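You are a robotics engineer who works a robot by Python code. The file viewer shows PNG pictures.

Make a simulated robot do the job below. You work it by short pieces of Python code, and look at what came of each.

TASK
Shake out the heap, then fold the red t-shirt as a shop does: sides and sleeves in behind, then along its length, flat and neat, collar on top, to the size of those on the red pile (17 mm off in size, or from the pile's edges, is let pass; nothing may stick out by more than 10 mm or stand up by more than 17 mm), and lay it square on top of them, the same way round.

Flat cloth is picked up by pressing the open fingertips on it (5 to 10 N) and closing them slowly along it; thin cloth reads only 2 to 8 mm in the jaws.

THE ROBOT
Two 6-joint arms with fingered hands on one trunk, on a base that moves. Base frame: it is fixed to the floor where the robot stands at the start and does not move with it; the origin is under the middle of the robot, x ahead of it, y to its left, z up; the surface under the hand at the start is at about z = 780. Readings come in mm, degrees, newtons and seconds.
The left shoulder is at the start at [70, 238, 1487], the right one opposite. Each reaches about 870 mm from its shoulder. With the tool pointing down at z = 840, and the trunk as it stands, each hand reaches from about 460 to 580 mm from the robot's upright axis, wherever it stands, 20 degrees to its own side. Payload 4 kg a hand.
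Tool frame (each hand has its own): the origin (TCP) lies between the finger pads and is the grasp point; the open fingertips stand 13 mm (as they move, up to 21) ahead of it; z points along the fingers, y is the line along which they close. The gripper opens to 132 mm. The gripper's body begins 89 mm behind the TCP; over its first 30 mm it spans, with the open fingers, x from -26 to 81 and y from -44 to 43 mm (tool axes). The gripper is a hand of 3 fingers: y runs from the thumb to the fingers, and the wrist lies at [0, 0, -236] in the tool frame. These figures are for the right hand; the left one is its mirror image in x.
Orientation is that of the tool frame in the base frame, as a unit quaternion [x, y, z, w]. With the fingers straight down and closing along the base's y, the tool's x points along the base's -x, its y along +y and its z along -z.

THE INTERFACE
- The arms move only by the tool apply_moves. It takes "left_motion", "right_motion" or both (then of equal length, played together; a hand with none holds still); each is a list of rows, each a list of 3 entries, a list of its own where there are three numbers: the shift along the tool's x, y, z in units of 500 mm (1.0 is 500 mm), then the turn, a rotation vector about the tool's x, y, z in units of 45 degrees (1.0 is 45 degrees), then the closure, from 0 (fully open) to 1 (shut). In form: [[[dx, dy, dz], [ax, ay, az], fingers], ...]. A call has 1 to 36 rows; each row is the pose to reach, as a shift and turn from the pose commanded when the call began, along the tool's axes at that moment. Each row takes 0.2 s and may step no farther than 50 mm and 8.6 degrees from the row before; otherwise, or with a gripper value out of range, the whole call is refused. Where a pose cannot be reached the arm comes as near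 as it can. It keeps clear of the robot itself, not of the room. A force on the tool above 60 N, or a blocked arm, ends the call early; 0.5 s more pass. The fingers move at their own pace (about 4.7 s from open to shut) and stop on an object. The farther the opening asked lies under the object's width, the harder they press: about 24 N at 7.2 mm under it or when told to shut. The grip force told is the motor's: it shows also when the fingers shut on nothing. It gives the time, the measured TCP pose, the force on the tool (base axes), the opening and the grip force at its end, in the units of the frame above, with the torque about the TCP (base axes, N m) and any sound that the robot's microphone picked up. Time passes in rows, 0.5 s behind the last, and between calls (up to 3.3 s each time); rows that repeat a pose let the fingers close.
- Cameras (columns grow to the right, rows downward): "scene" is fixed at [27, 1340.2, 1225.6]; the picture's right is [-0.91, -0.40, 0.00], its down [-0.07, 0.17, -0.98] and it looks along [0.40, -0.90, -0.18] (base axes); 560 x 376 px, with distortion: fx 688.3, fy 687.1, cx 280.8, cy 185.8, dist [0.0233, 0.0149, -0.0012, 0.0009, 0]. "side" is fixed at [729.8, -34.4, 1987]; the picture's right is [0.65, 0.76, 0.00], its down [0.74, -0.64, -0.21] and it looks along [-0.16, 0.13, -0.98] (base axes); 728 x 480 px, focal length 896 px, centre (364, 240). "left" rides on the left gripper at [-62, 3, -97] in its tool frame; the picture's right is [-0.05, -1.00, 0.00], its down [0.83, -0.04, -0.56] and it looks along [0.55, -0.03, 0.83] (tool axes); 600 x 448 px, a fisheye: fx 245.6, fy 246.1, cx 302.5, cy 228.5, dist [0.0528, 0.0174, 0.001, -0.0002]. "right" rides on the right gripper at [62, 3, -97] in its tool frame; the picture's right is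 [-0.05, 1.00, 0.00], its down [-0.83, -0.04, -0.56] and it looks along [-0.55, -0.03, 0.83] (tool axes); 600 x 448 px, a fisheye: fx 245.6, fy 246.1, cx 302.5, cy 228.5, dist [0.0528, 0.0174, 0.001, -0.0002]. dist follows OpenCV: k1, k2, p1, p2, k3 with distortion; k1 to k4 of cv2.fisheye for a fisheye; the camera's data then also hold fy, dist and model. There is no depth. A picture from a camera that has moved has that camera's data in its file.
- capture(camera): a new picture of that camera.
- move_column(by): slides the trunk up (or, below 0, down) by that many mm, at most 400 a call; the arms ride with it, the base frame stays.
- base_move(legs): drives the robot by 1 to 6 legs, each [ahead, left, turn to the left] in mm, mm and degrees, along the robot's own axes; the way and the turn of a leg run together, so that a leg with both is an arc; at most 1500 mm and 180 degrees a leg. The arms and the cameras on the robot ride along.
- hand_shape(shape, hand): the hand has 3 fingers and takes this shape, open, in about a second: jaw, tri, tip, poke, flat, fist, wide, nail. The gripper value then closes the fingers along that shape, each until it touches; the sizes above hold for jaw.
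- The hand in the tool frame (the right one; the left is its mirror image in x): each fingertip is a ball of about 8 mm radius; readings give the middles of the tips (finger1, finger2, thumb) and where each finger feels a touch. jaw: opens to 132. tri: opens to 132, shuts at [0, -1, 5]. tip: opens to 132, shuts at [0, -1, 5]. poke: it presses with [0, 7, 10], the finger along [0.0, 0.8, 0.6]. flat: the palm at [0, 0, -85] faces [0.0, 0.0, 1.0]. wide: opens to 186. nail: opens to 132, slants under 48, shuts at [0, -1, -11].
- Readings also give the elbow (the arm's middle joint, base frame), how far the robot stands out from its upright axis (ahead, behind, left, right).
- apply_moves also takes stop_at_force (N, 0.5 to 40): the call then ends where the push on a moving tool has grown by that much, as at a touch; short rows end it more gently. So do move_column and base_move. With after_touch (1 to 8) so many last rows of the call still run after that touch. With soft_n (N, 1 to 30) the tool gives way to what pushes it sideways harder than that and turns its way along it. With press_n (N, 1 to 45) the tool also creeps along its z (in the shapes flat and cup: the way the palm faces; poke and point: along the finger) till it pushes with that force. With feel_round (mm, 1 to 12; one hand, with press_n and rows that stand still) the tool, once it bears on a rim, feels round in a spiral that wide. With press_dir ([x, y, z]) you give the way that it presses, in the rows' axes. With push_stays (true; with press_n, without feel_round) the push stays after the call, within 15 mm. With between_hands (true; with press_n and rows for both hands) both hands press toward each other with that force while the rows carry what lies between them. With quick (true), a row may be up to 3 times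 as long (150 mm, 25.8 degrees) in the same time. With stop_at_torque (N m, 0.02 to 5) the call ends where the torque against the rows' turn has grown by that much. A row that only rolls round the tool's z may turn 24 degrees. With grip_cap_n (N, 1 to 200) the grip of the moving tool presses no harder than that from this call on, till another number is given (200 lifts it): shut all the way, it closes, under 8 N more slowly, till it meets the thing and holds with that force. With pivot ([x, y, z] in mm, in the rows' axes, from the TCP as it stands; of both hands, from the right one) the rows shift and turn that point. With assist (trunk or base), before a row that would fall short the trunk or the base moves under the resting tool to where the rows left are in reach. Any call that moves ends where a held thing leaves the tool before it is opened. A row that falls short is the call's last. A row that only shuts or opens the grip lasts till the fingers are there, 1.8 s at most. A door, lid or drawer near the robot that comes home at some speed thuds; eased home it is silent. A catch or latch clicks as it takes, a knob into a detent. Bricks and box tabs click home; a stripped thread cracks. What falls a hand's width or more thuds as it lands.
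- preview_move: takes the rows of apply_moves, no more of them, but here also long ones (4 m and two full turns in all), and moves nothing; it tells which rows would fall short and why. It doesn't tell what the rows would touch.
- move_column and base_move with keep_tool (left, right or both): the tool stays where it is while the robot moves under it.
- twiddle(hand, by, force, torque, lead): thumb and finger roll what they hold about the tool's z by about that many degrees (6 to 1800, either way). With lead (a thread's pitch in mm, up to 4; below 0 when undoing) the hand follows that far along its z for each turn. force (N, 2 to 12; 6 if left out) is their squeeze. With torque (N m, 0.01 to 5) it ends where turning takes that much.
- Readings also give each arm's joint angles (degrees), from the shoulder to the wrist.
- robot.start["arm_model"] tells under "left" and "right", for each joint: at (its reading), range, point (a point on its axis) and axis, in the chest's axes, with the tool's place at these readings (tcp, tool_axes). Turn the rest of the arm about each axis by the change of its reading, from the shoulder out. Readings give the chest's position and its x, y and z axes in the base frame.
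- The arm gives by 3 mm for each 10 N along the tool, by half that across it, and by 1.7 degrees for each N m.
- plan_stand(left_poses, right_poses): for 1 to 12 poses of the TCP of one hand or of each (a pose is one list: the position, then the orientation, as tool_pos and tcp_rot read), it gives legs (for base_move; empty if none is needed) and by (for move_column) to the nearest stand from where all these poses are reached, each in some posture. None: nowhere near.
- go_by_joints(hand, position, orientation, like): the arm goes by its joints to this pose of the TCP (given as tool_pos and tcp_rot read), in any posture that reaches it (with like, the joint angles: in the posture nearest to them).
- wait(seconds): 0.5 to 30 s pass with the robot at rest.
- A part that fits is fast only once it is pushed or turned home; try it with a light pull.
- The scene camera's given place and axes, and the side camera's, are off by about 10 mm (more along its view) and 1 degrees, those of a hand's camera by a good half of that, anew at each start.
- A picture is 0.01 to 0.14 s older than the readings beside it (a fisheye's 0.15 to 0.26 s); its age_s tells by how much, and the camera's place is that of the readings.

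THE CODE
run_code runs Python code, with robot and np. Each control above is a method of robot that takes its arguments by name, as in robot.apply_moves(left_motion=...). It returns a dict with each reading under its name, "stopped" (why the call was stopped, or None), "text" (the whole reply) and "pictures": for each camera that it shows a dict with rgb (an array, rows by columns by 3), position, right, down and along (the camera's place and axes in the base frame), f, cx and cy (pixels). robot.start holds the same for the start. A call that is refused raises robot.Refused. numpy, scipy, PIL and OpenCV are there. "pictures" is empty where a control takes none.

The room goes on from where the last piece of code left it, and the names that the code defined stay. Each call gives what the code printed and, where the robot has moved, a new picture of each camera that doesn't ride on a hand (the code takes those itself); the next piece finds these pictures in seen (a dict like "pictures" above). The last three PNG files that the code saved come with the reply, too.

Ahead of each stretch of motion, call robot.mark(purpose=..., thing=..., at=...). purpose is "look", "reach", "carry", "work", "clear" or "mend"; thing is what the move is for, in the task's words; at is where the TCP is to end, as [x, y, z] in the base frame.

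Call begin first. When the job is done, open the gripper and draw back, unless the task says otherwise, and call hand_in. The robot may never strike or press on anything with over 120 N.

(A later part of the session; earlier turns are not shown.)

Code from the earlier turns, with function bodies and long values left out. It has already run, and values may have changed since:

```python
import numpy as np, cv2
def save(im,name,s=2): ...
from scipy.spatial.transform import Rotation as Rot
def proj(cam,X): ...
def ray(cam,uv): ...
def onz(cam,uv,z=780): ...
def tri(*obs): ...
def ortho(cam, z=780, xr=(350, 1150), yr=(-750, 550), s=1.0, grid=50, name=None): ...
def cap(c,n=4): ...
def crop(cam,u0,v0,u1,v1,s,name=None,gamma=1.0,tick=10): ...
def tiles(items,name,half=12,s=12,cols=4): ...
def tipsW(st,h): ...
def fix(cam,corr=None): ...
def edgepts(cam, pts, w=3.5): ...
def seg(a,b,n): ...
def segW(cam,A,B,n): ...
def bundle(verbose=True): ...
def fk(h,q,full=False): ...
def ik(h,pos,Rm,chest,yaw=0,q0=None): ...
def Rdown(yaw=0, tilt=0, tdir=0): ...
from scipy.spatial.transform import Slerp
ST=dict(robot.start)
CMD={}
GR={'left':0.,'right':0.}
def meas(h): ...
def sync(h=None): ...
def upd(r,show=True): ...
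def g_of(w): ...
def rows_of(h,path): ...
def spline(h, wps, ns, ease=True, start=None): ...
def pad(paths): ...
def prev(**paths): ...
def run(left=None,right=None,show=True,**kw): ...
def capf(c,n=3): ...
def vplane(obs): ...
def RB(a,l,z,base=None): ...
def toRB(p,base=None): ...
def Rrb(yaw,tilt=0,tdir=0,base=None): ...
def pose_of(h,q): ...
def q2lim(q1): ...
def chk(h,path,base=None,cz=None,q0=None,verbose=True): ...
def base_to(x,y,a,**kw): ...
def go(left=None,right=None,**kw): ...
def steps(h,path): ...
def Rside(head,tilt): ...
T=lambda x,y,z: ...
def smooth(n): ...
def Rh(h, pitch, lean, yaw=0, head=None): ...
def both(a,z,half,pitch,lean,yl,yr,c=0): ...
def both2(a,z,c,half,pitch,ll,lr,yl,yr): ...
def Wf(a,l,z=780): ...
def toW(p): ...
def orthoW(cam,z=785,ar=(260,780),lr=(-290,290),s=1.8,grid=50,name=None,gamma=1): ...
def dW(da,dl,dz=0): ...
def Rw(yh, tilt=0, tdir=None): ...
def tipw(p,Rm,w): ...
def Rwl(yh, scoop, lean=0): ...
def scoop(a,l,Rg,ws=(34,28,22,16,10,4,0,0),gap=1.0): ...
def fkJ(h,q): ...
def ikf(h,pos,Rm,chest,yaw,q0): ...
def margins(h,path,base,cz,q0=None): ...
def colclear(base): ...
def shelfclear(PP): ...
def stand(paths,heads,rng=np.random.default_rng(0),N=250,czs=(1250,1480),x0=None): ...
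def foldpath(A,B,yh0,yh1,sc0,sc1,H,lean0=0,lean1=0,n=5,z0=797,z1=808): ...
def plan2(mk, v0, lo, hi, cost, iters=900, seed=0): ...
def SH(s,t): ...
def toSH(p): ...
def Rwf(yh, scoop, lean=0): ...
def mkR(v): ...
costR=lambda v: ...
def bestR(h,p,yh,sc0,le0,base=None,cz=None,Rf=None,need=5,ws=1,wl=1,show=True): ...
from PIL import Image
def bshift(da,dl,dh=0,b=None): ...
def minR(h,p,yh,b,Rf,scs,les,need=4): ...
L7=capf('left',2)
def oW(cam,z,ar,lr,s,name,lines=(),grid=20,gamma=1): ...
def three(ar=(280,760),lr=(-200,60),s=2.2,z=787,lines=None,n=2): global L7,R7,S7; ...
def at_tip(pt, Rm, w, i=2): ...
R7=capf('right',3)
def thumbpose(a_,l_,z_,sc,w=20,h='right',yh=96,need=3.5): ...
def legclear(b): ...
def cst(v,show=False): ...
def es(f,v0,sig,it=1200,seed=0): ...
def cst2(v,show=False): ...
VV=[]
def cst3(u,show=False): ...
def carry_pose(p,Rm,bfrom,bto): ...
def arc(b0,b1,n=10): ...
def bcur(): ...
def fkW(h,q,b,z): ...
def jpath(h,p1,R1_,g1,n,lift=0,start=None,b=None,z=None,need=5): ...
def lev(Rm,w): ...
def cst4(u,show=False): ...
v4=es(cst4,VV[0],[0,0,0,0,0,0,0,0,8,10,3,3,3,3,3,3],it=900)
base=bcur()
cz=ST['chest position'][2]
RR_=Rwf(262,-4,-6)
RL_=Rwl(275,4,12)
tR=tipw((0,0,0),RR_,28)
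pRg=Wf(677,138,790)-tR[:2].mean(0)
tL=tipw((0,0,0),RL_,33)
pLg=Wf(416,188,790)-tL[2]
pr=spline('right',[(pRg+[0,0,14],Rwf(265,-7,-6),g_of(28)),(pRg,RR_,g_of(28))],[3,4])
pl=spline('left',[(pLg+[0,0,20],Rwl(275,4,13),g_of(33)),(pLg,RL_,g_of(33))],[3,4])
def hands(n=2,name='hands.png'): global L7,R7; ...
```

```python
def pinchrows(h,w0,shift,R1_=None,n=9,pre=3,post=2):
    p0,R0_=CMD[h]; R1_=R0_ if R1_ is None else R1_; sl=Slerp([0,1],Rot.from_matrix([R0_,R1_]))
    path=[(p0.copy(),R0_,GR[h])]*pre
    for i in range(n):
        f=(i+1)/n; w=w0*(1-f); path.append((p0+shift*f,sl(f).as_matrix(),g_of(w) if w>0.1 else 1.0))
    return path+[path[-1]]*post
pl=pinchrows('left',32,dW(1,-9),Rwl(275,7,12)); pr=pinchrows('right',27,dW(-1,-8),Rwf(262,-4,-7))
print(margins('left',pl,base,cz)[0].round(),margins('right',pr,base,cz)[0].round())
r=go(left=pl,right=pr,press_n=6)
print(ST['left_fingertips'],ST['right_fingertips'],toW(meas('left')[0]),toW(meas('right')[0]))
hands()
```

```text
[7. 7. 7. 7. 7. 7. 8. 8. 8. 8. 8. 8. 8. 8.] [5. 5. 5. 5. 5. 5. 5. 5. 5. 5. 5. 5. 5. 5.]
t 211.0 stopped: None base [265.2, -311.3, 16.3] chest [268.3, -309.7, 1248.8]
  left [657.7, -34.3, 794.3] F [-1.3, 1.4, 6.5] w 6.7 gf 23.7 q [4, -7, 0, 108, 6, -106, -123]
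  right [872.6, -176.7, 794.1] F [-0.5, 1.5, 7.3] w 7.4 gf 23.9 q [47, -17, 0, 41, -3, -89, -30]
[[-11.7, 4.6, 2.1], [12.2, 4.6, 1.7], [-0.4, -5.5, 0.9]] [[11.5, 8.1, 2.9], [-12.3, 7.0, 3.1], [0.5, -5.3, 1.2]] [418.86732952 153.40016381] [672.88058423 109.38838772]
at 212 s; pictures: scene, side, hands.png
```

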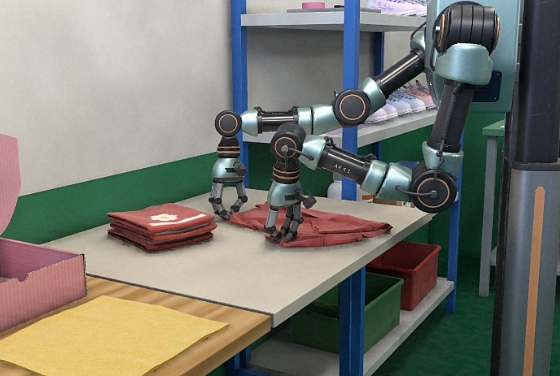

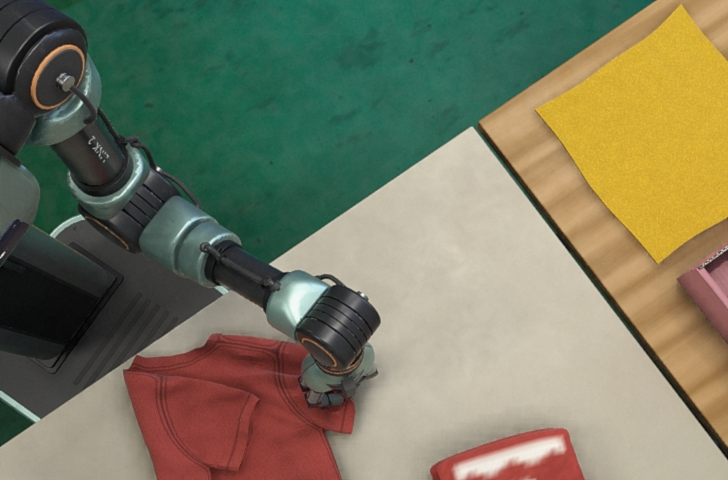

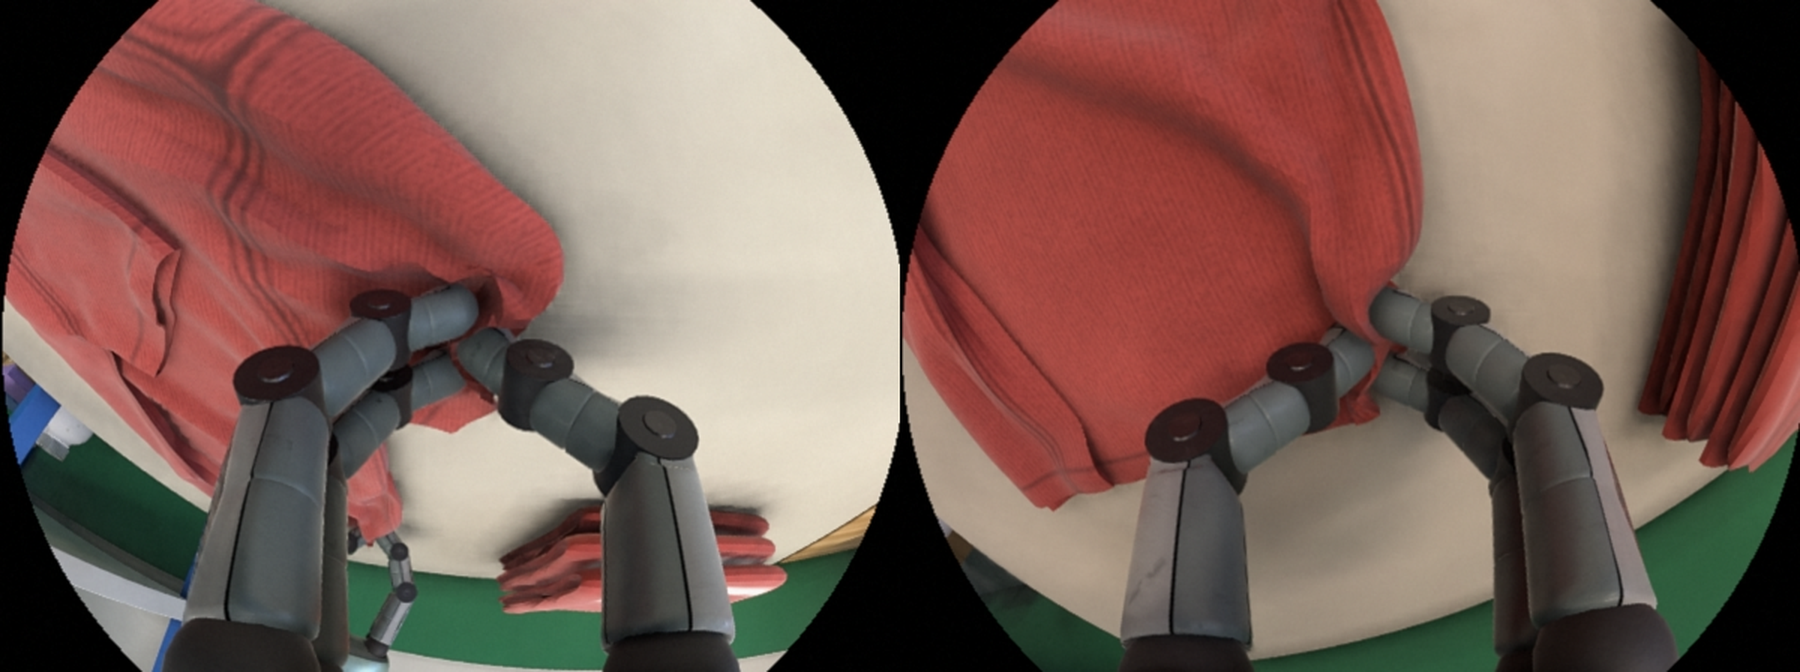

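```python
base=bcur(); cz=ST['chest position'][2]
pm=Wf(677,84,822)
for sh in (-110,-125):
    b2=bshift(4,sh,b=base); print(sh,b2.round(),round(legclear(b2)))
    c=[]
    for sc in range(-12,-46,-3):
        for le in range(-12,13,3):
            Rm=Rwf(270,sc,le); ms=[margins('right',[(pm,Rm,1)],bshift(4*f,sh*f,b=base),cz) for f in (0,.5,1)]
            c.append((round(min(m[0][0] for m in ms),1),sc,le,round(shelfclear(ms[2][1]))))
    print(sorted(c)[::-1][:6])
    bestR('left',Wf(432,-25,818),275,0,8,b2,cz,need=4)
    bestR('left',Wf(440,-100,822),275,0,8,b2,cz,need=4)
bestR('left',Wf(420,146,822),275,7,12,base,cz,need=4);bestR('left',Wf(422,120,848),275,7,12,base,cz,need=4);
```

```text
-110 [ 228. -412.   16.] 74
[(np.float64(11.0), -33, -12, 62), (np.float64(10.9), -30, -12, 59), (np.float64(10.3), -36, -12, 64), (np.float64(9.6), -39, -12, 61), (np.float64(9.2), -42, -12, 56), (np.float64(9.0), -45, -12, 52)]
left [432. -25.] 818 scoop 18 lean 23 margin 4.1
left [ 440. -100.] 822 scoop 39 lean 26 margin 4.3
-125 [ 222. -426.   16.] 82
[(np.float64(10.9), -36, -12, 55), (np.float64(10.7), -39, -12, 56), (np.float64(9.9), -42, -12, 51), (np.float64(9.6), -33, -12, 51), (np.float64(9.4), -45, -12, 47), (np.float64(6.5), -36, -9, 64)]
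left [432. -25.] 818 scoop 18 lean 17 margin 5.2
left [ 440. -100.] 822 scoop 36 lean 23 margin 4.4
left [420. 146.] 822 scoop 7 lean 15 margin 5.9
left [422. 120.] 848 scoop 13 lean 21 margin 5.4
at 212 s; pictures: none, as the robot has not moved
```

```python
robot.mark(purpose='work',thing='left side and sleeve of the red t-shirt, folded in',at=Wf(432,-25,818).round().tolist())
pl=spline('left',[(Wf(420,146,822),Rwl(275,9,16),1),(Wf(423,121,847),Rwl(275,14,21),1)],[4,4])
pr=spline('right',[(Wf(674,101,813),Rwf(266,-16,-9),1),(pm,Rwf(270,-30,-11),1)],[4,4])
print(margins('left',pl,base,cz)[0].round(),margins('right',pr,base,cz)[0].round())
r=go(left=pl,right=pr)
if not r['stopped'] and min(ST['left_grip_width'],ST['right_grip_width'])>1.5:
    b2=bshift(4,-124,b=bcur()); r=base_to(*b2,keep_tool='right'); base=bcur()
print(toW(meas('left')[0]),toW(meas('right')[0]))
three(lr=(-140,160),s=2)
```

```text
[9. 8. 8. 7. 6. 6. 6. 6.] [ 5.  4.  3.  4.  7. 10. 14. 15.]
t 214.9 stopped: None base [265.1, -311.3, 16.3] chest [269.4, -309.8, 1248.8]
  left [649.0, -65.8, 844.1] F [-1.4, 0.0, -0.1] w 6.7 gf 24.0 q [2, -4, 0, 118, 20, -110, -119]
  right [865.0, -202.5, 818.2] F [-0.9, -0.1, -0.3] w 6.7 gf 24.3 q [28, -8, 0, 75, 22, -89, -42]
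  ! left off by [ 0.5 -0.2 -2.9]
  ! right off by [-1.2 -0.9 -3.8]
t 218.2 stopped: None base [222.6, -424.5, 15.9] chest [227.0, -423.3, 1248.8]
  left [606.1, -179.5, 844.4] F [-1.4, -0.2, 0.2] w 6.7 gf 24.2 q [2, -4, 0, 118, 20, -110, -119]
  right [865.0, -202.7, 817.8] F [-0.9, -0.4, -0.4] w 6.7 gf 23.6 q [50, -15, 0, 35, 18, -69, -40]
[ 4.29981957e+02 -2.94550015e-01] [676.37219071  82.5263572 ]
at 218 s; pictures: scene, side, o.png, hands.png
```

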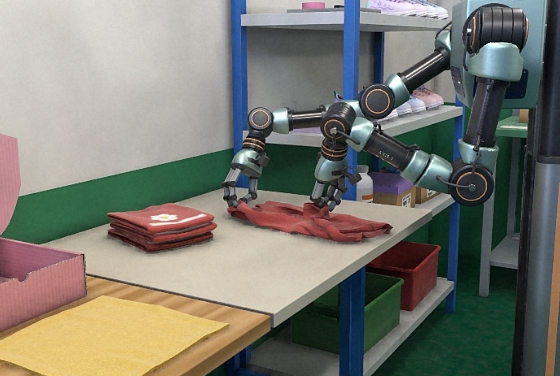

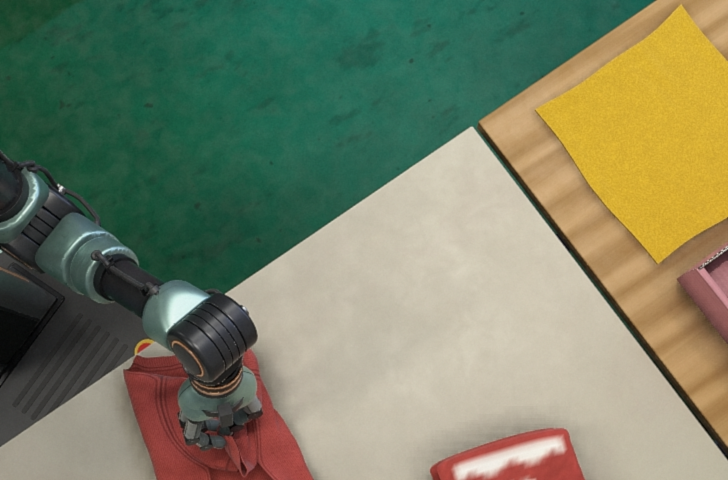

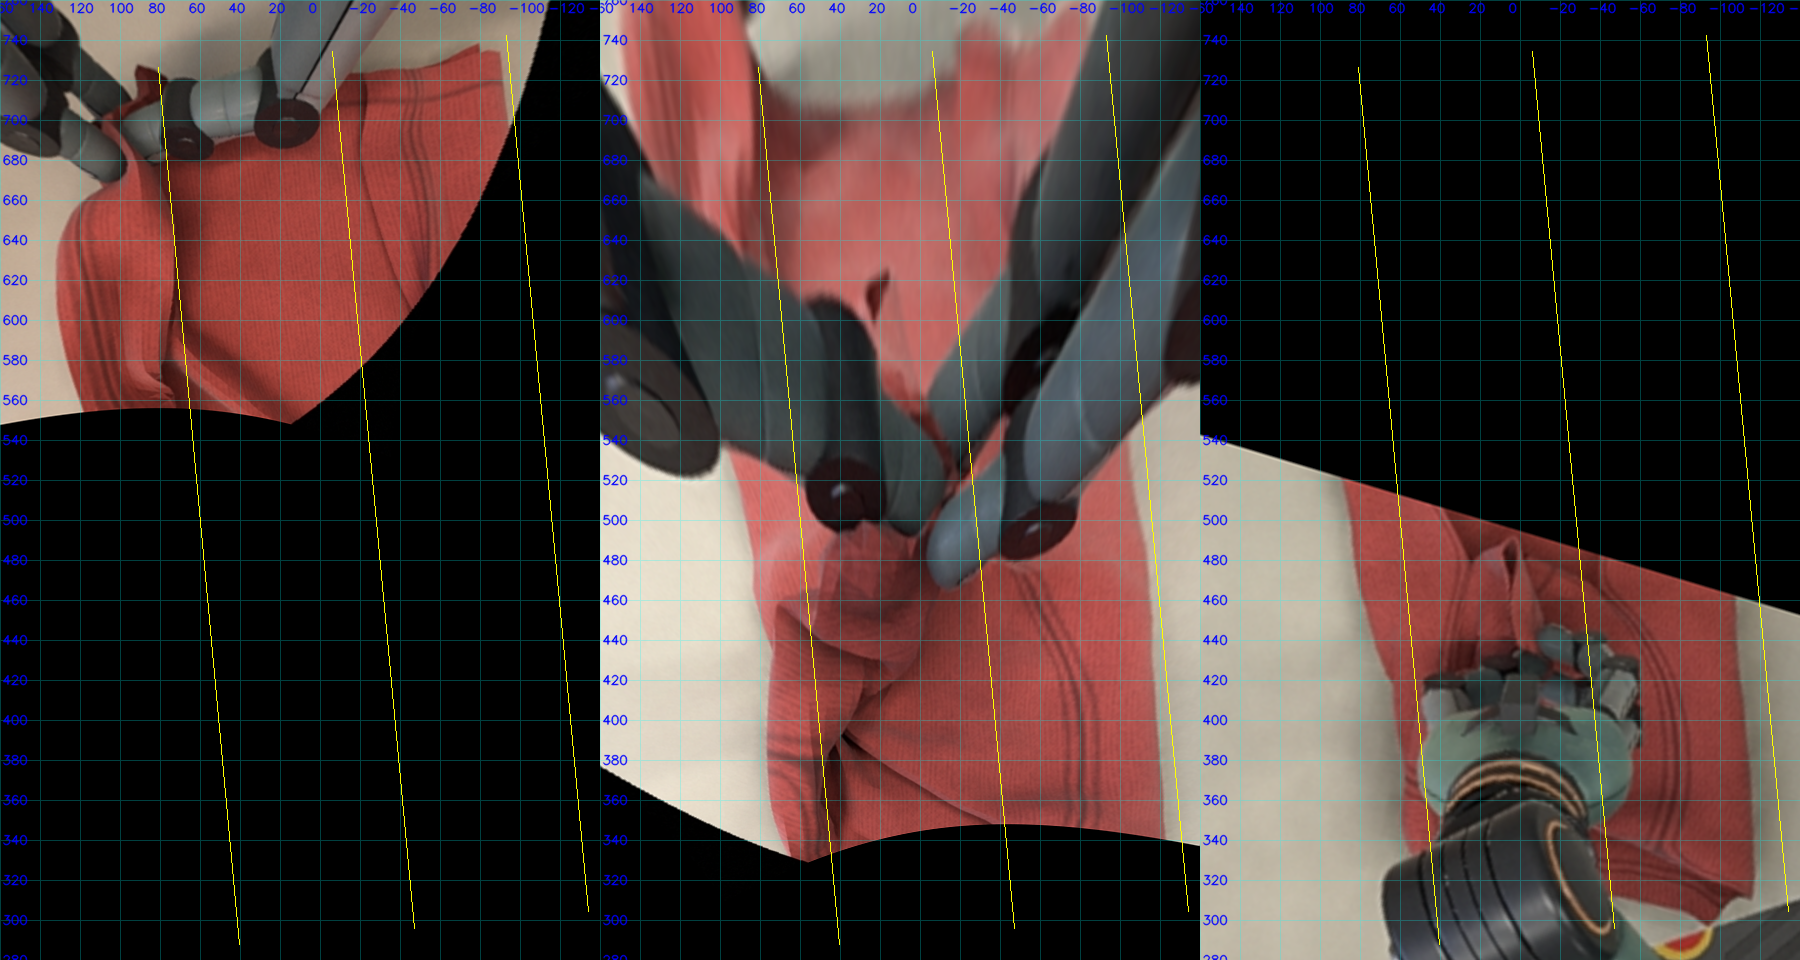

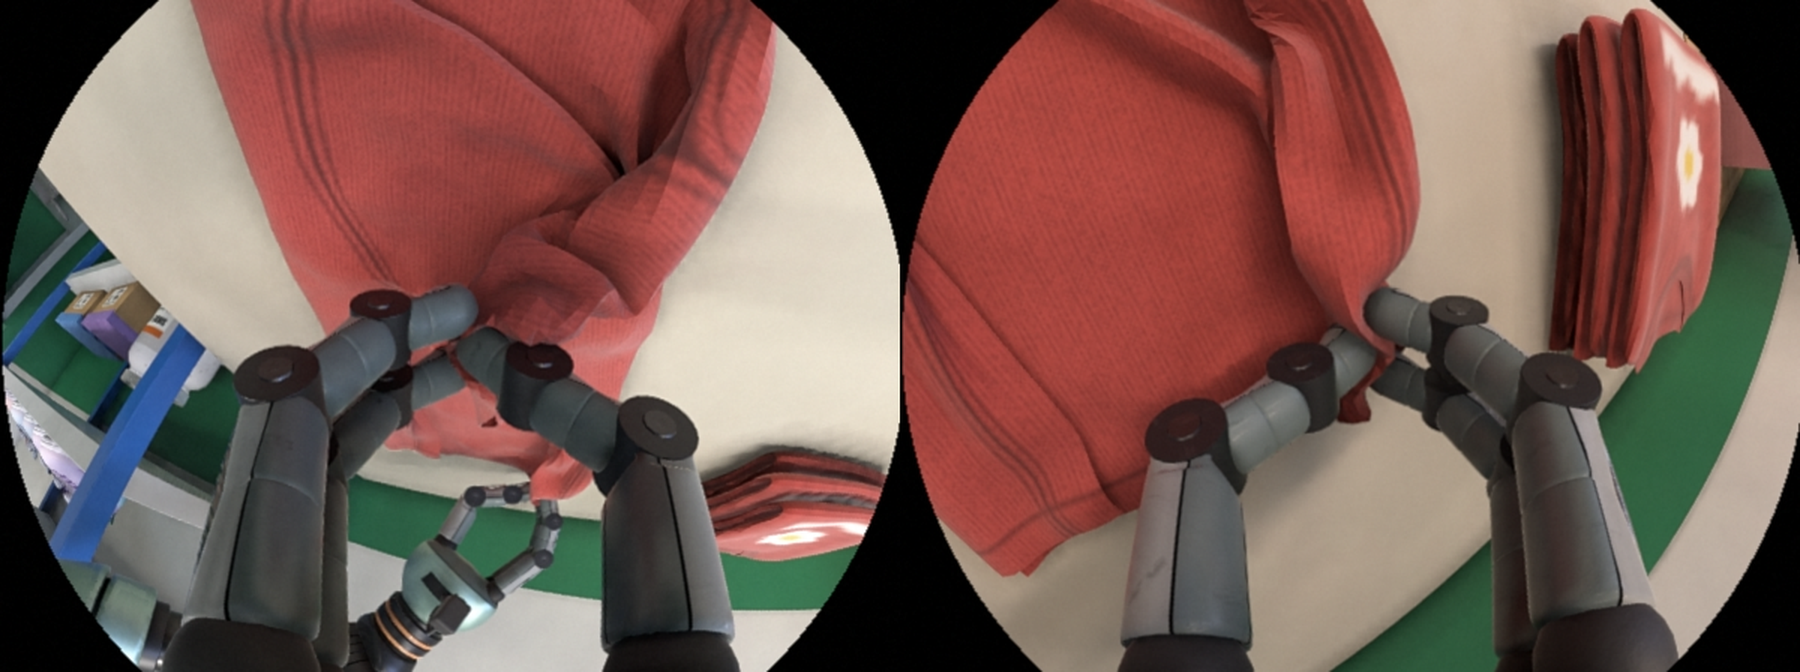

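```python
FL=[[(310,-116),(730,-83)],[(310,55),(730,88)]]
pl=spline('left',[(Wf(434,-14,838),Rwl(275,16,19),1),(Wf(437,-28,822),Rwl(275,19,17),1)],[3,4])
pr=spline('right',[(Wf(680,62,819),Rwf(272,-30,-10),1),(Wf(682,44,809),Rwf(274,-28,-8),1)],[3,4])
print(margins('left',pl,base,cz)[0].round(),margins('right',pr,base,cz)[0].round(),shelfclear(margins('right',pr,base,cz)[1]))
r=go(left=pl,right=pr)
three(lr=(-140,160),s=2)
```

```text
[6. 5. 4. 4. 4. 4. 4.] [10. 10.  9.  9.  9.  8.  8.] 53.645369489392195
t 219.9 stopped: None base [222.6, -424.5, 15.9] chest [226.8, -423.3, 1248.8]
  left [601.2, -207.9, 822.4] F [-1.6, -0.1, 0.1] w 6.7 gf 23.8 q [2, -9, 0, 113, 18, -111, -121]
  right [854.1, -240.4, 809.3] F [-0.9, -0.1, -0.2] w 6.7 gf 23.7 q [42, -14, 0, 48, 16, -77, -46]
at 221 s; pictures: scene, side, o.png, hands.png
```

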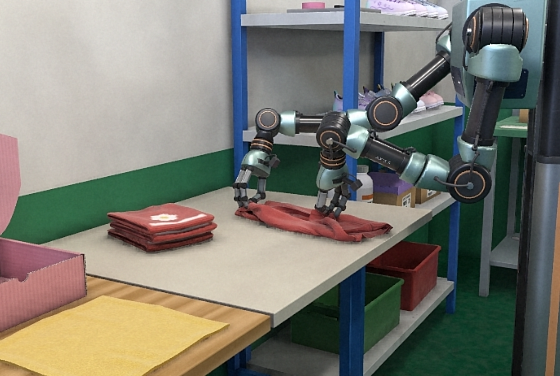

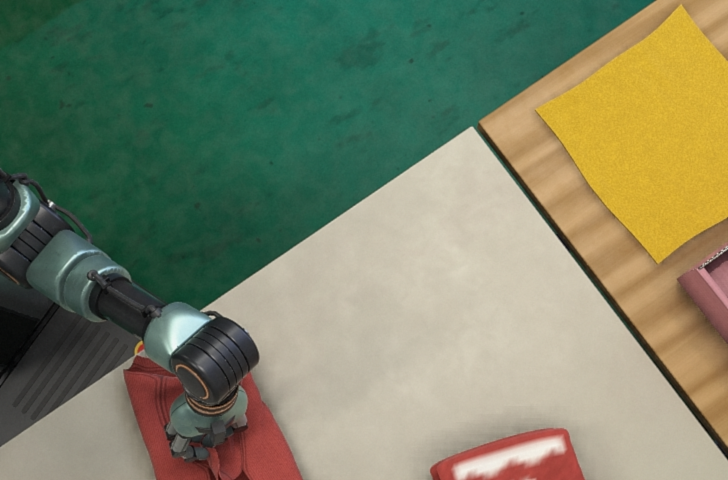

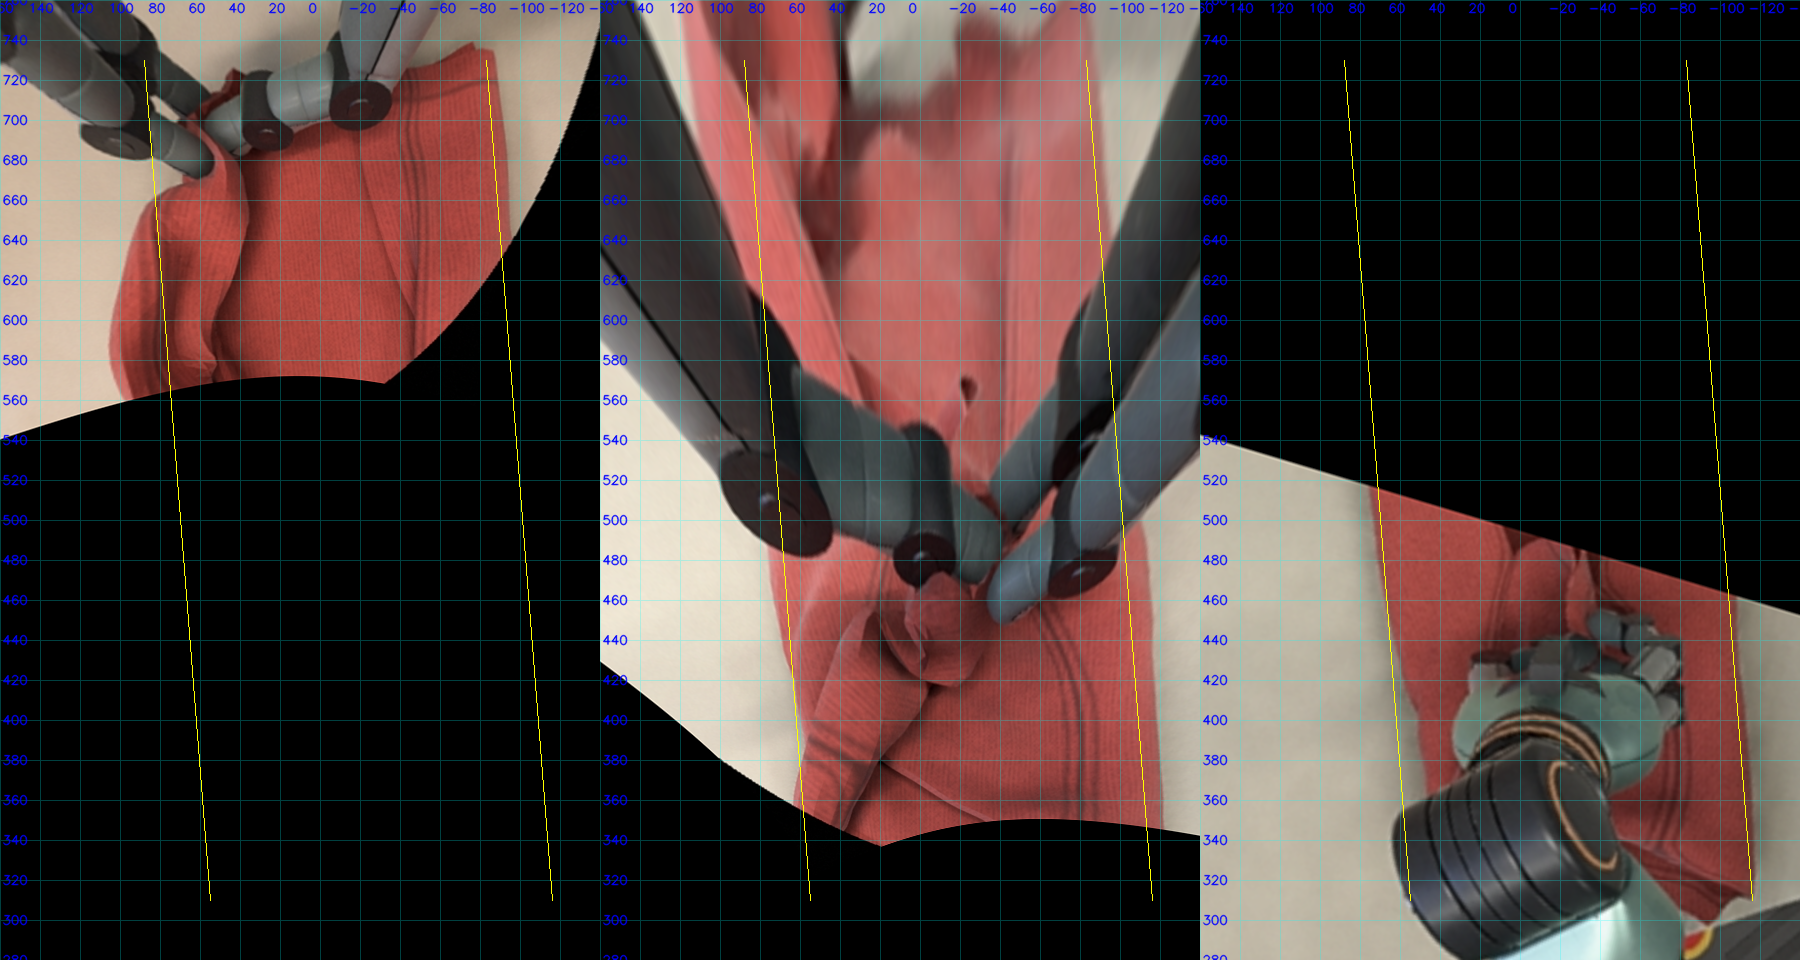

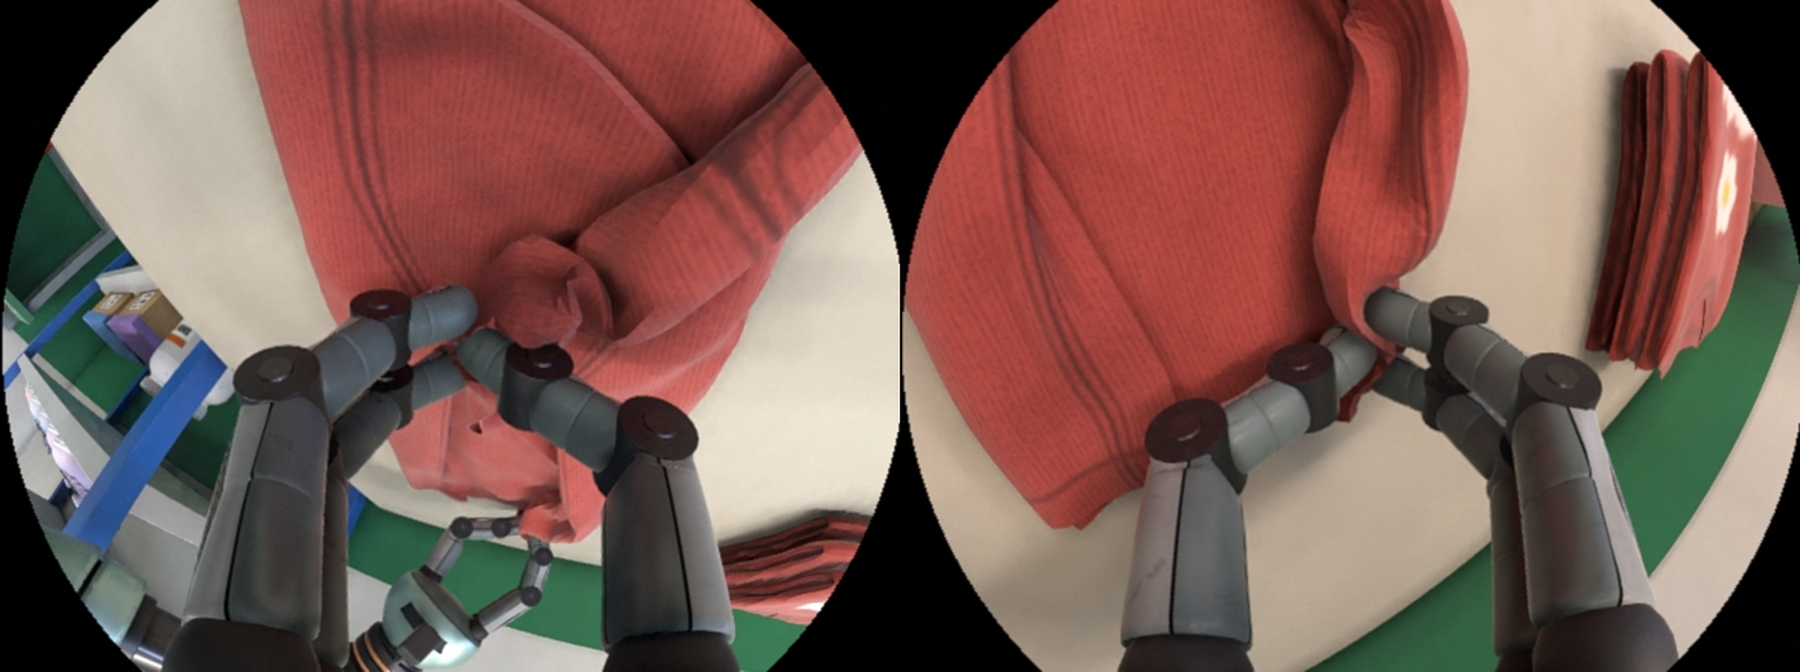

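```python
C7=capf('scene',4)
crop(C7,225,180,400,260,8,'c.png',gamma=0.8)
crop(R7,150,0,400,330,4,'r.png',gamma=0.8)
crop(L7,280,20,590,380,3.5 if False else 3,'l.png',gamma=0.8)
```

```text
at 221 s; pictures: c.png, r.png, l.png
```

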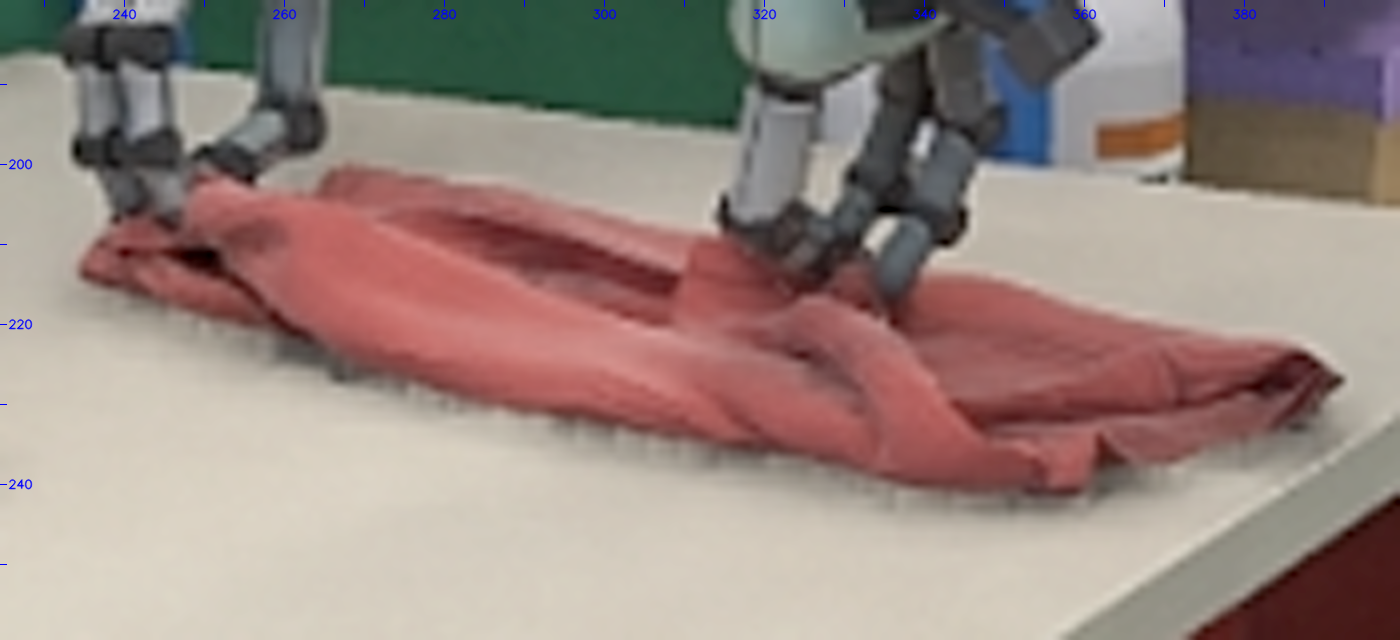

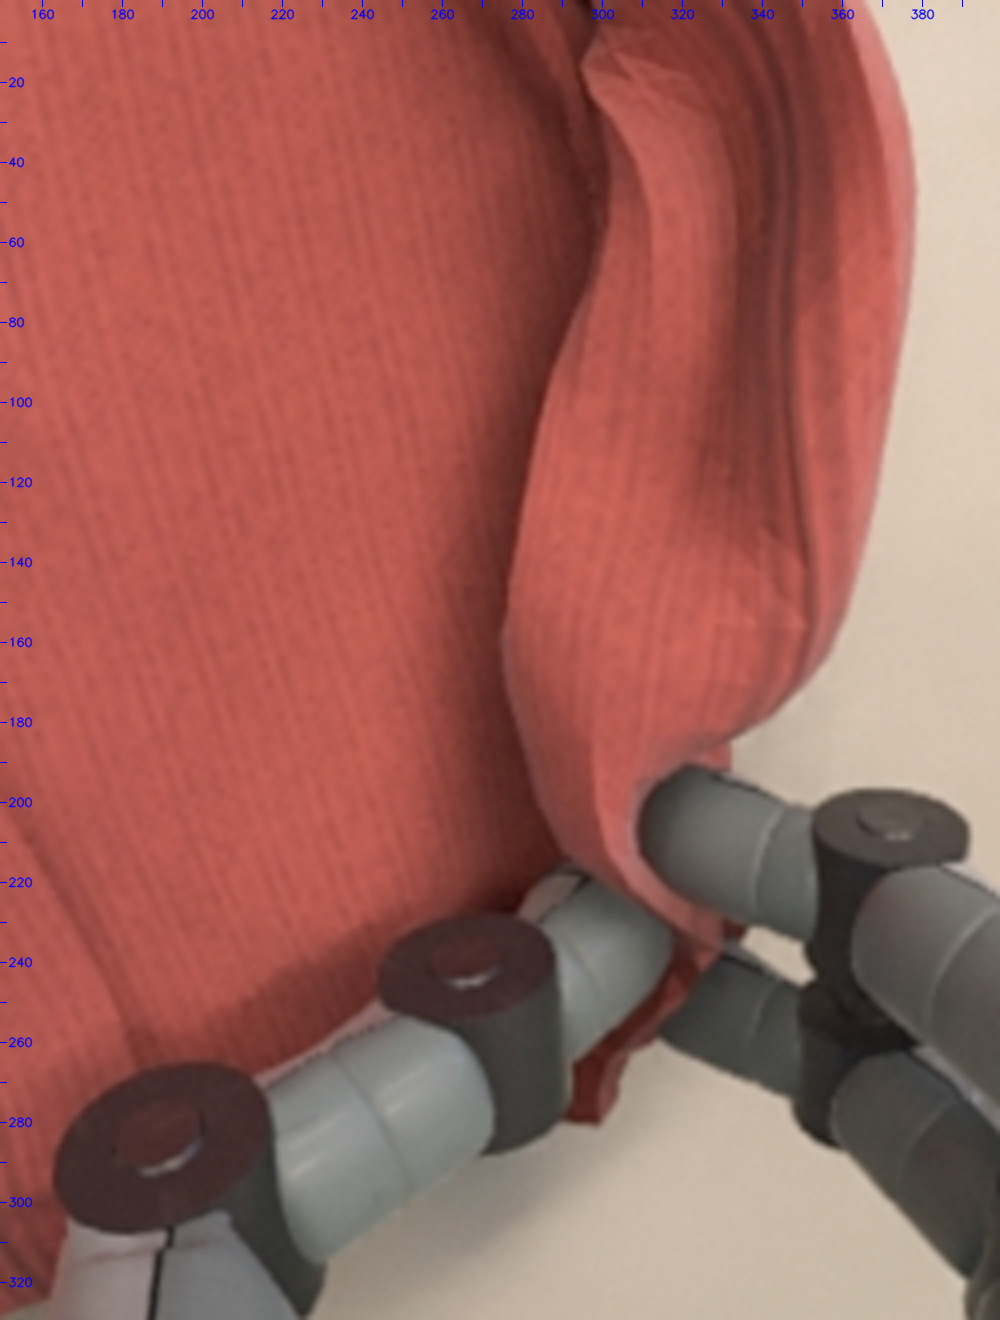

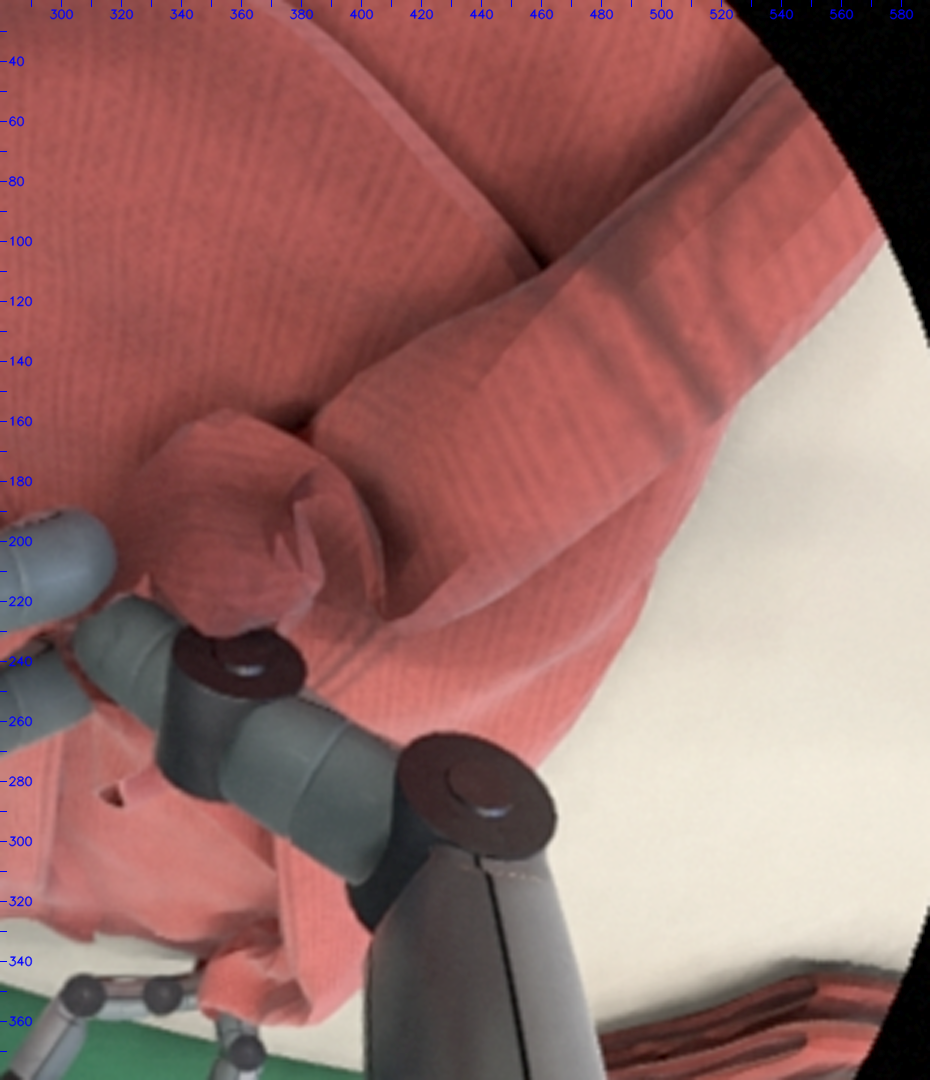

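```python
pl=spline('left',[(Wf(412,-32,824),Rwl(275,22,22),1)],[6])
pr=spline('right',[(Wf(692,24,808),Rwf(274,-28,-6),1)],[6])
print(margins('left',pl,base,cz)[0].round(),margins('right',pr,base,cz)[0].round(),shelfclear(margins('right',pr,base,cz)[1]))
r=go(left=pl,right=pr)
three(lr=(-140,160),s=2); C7=capf('scene',4); crop(C7,225,180,400,260,8,'c.png',gamma=0.8)
```

```text
[4. 5. 6. 7. 8. 9.] [8. 8. 8. 8. 9. 9.] 44.315309034389955
t 223.0 stopped: None base [222.6, -424.5, 15.9] chest [226.7, -423.3, 1248.8]
  left [577.2, -201.1, 824.0] F [-1.8, -0.4, 0.0] w 6.7 gf 24.4 q [-3, 0, 0, 117, 32, -107, -118]
  right [855.7, -263.2, 808.1] F [-1.2, -0.6, -0.3] w 6.7 gf 24.0 q [38, -13, 0, 55, 14, -79, -47]
at 223 s; pictures: scene, side, o.png, hands.png, c.png
```

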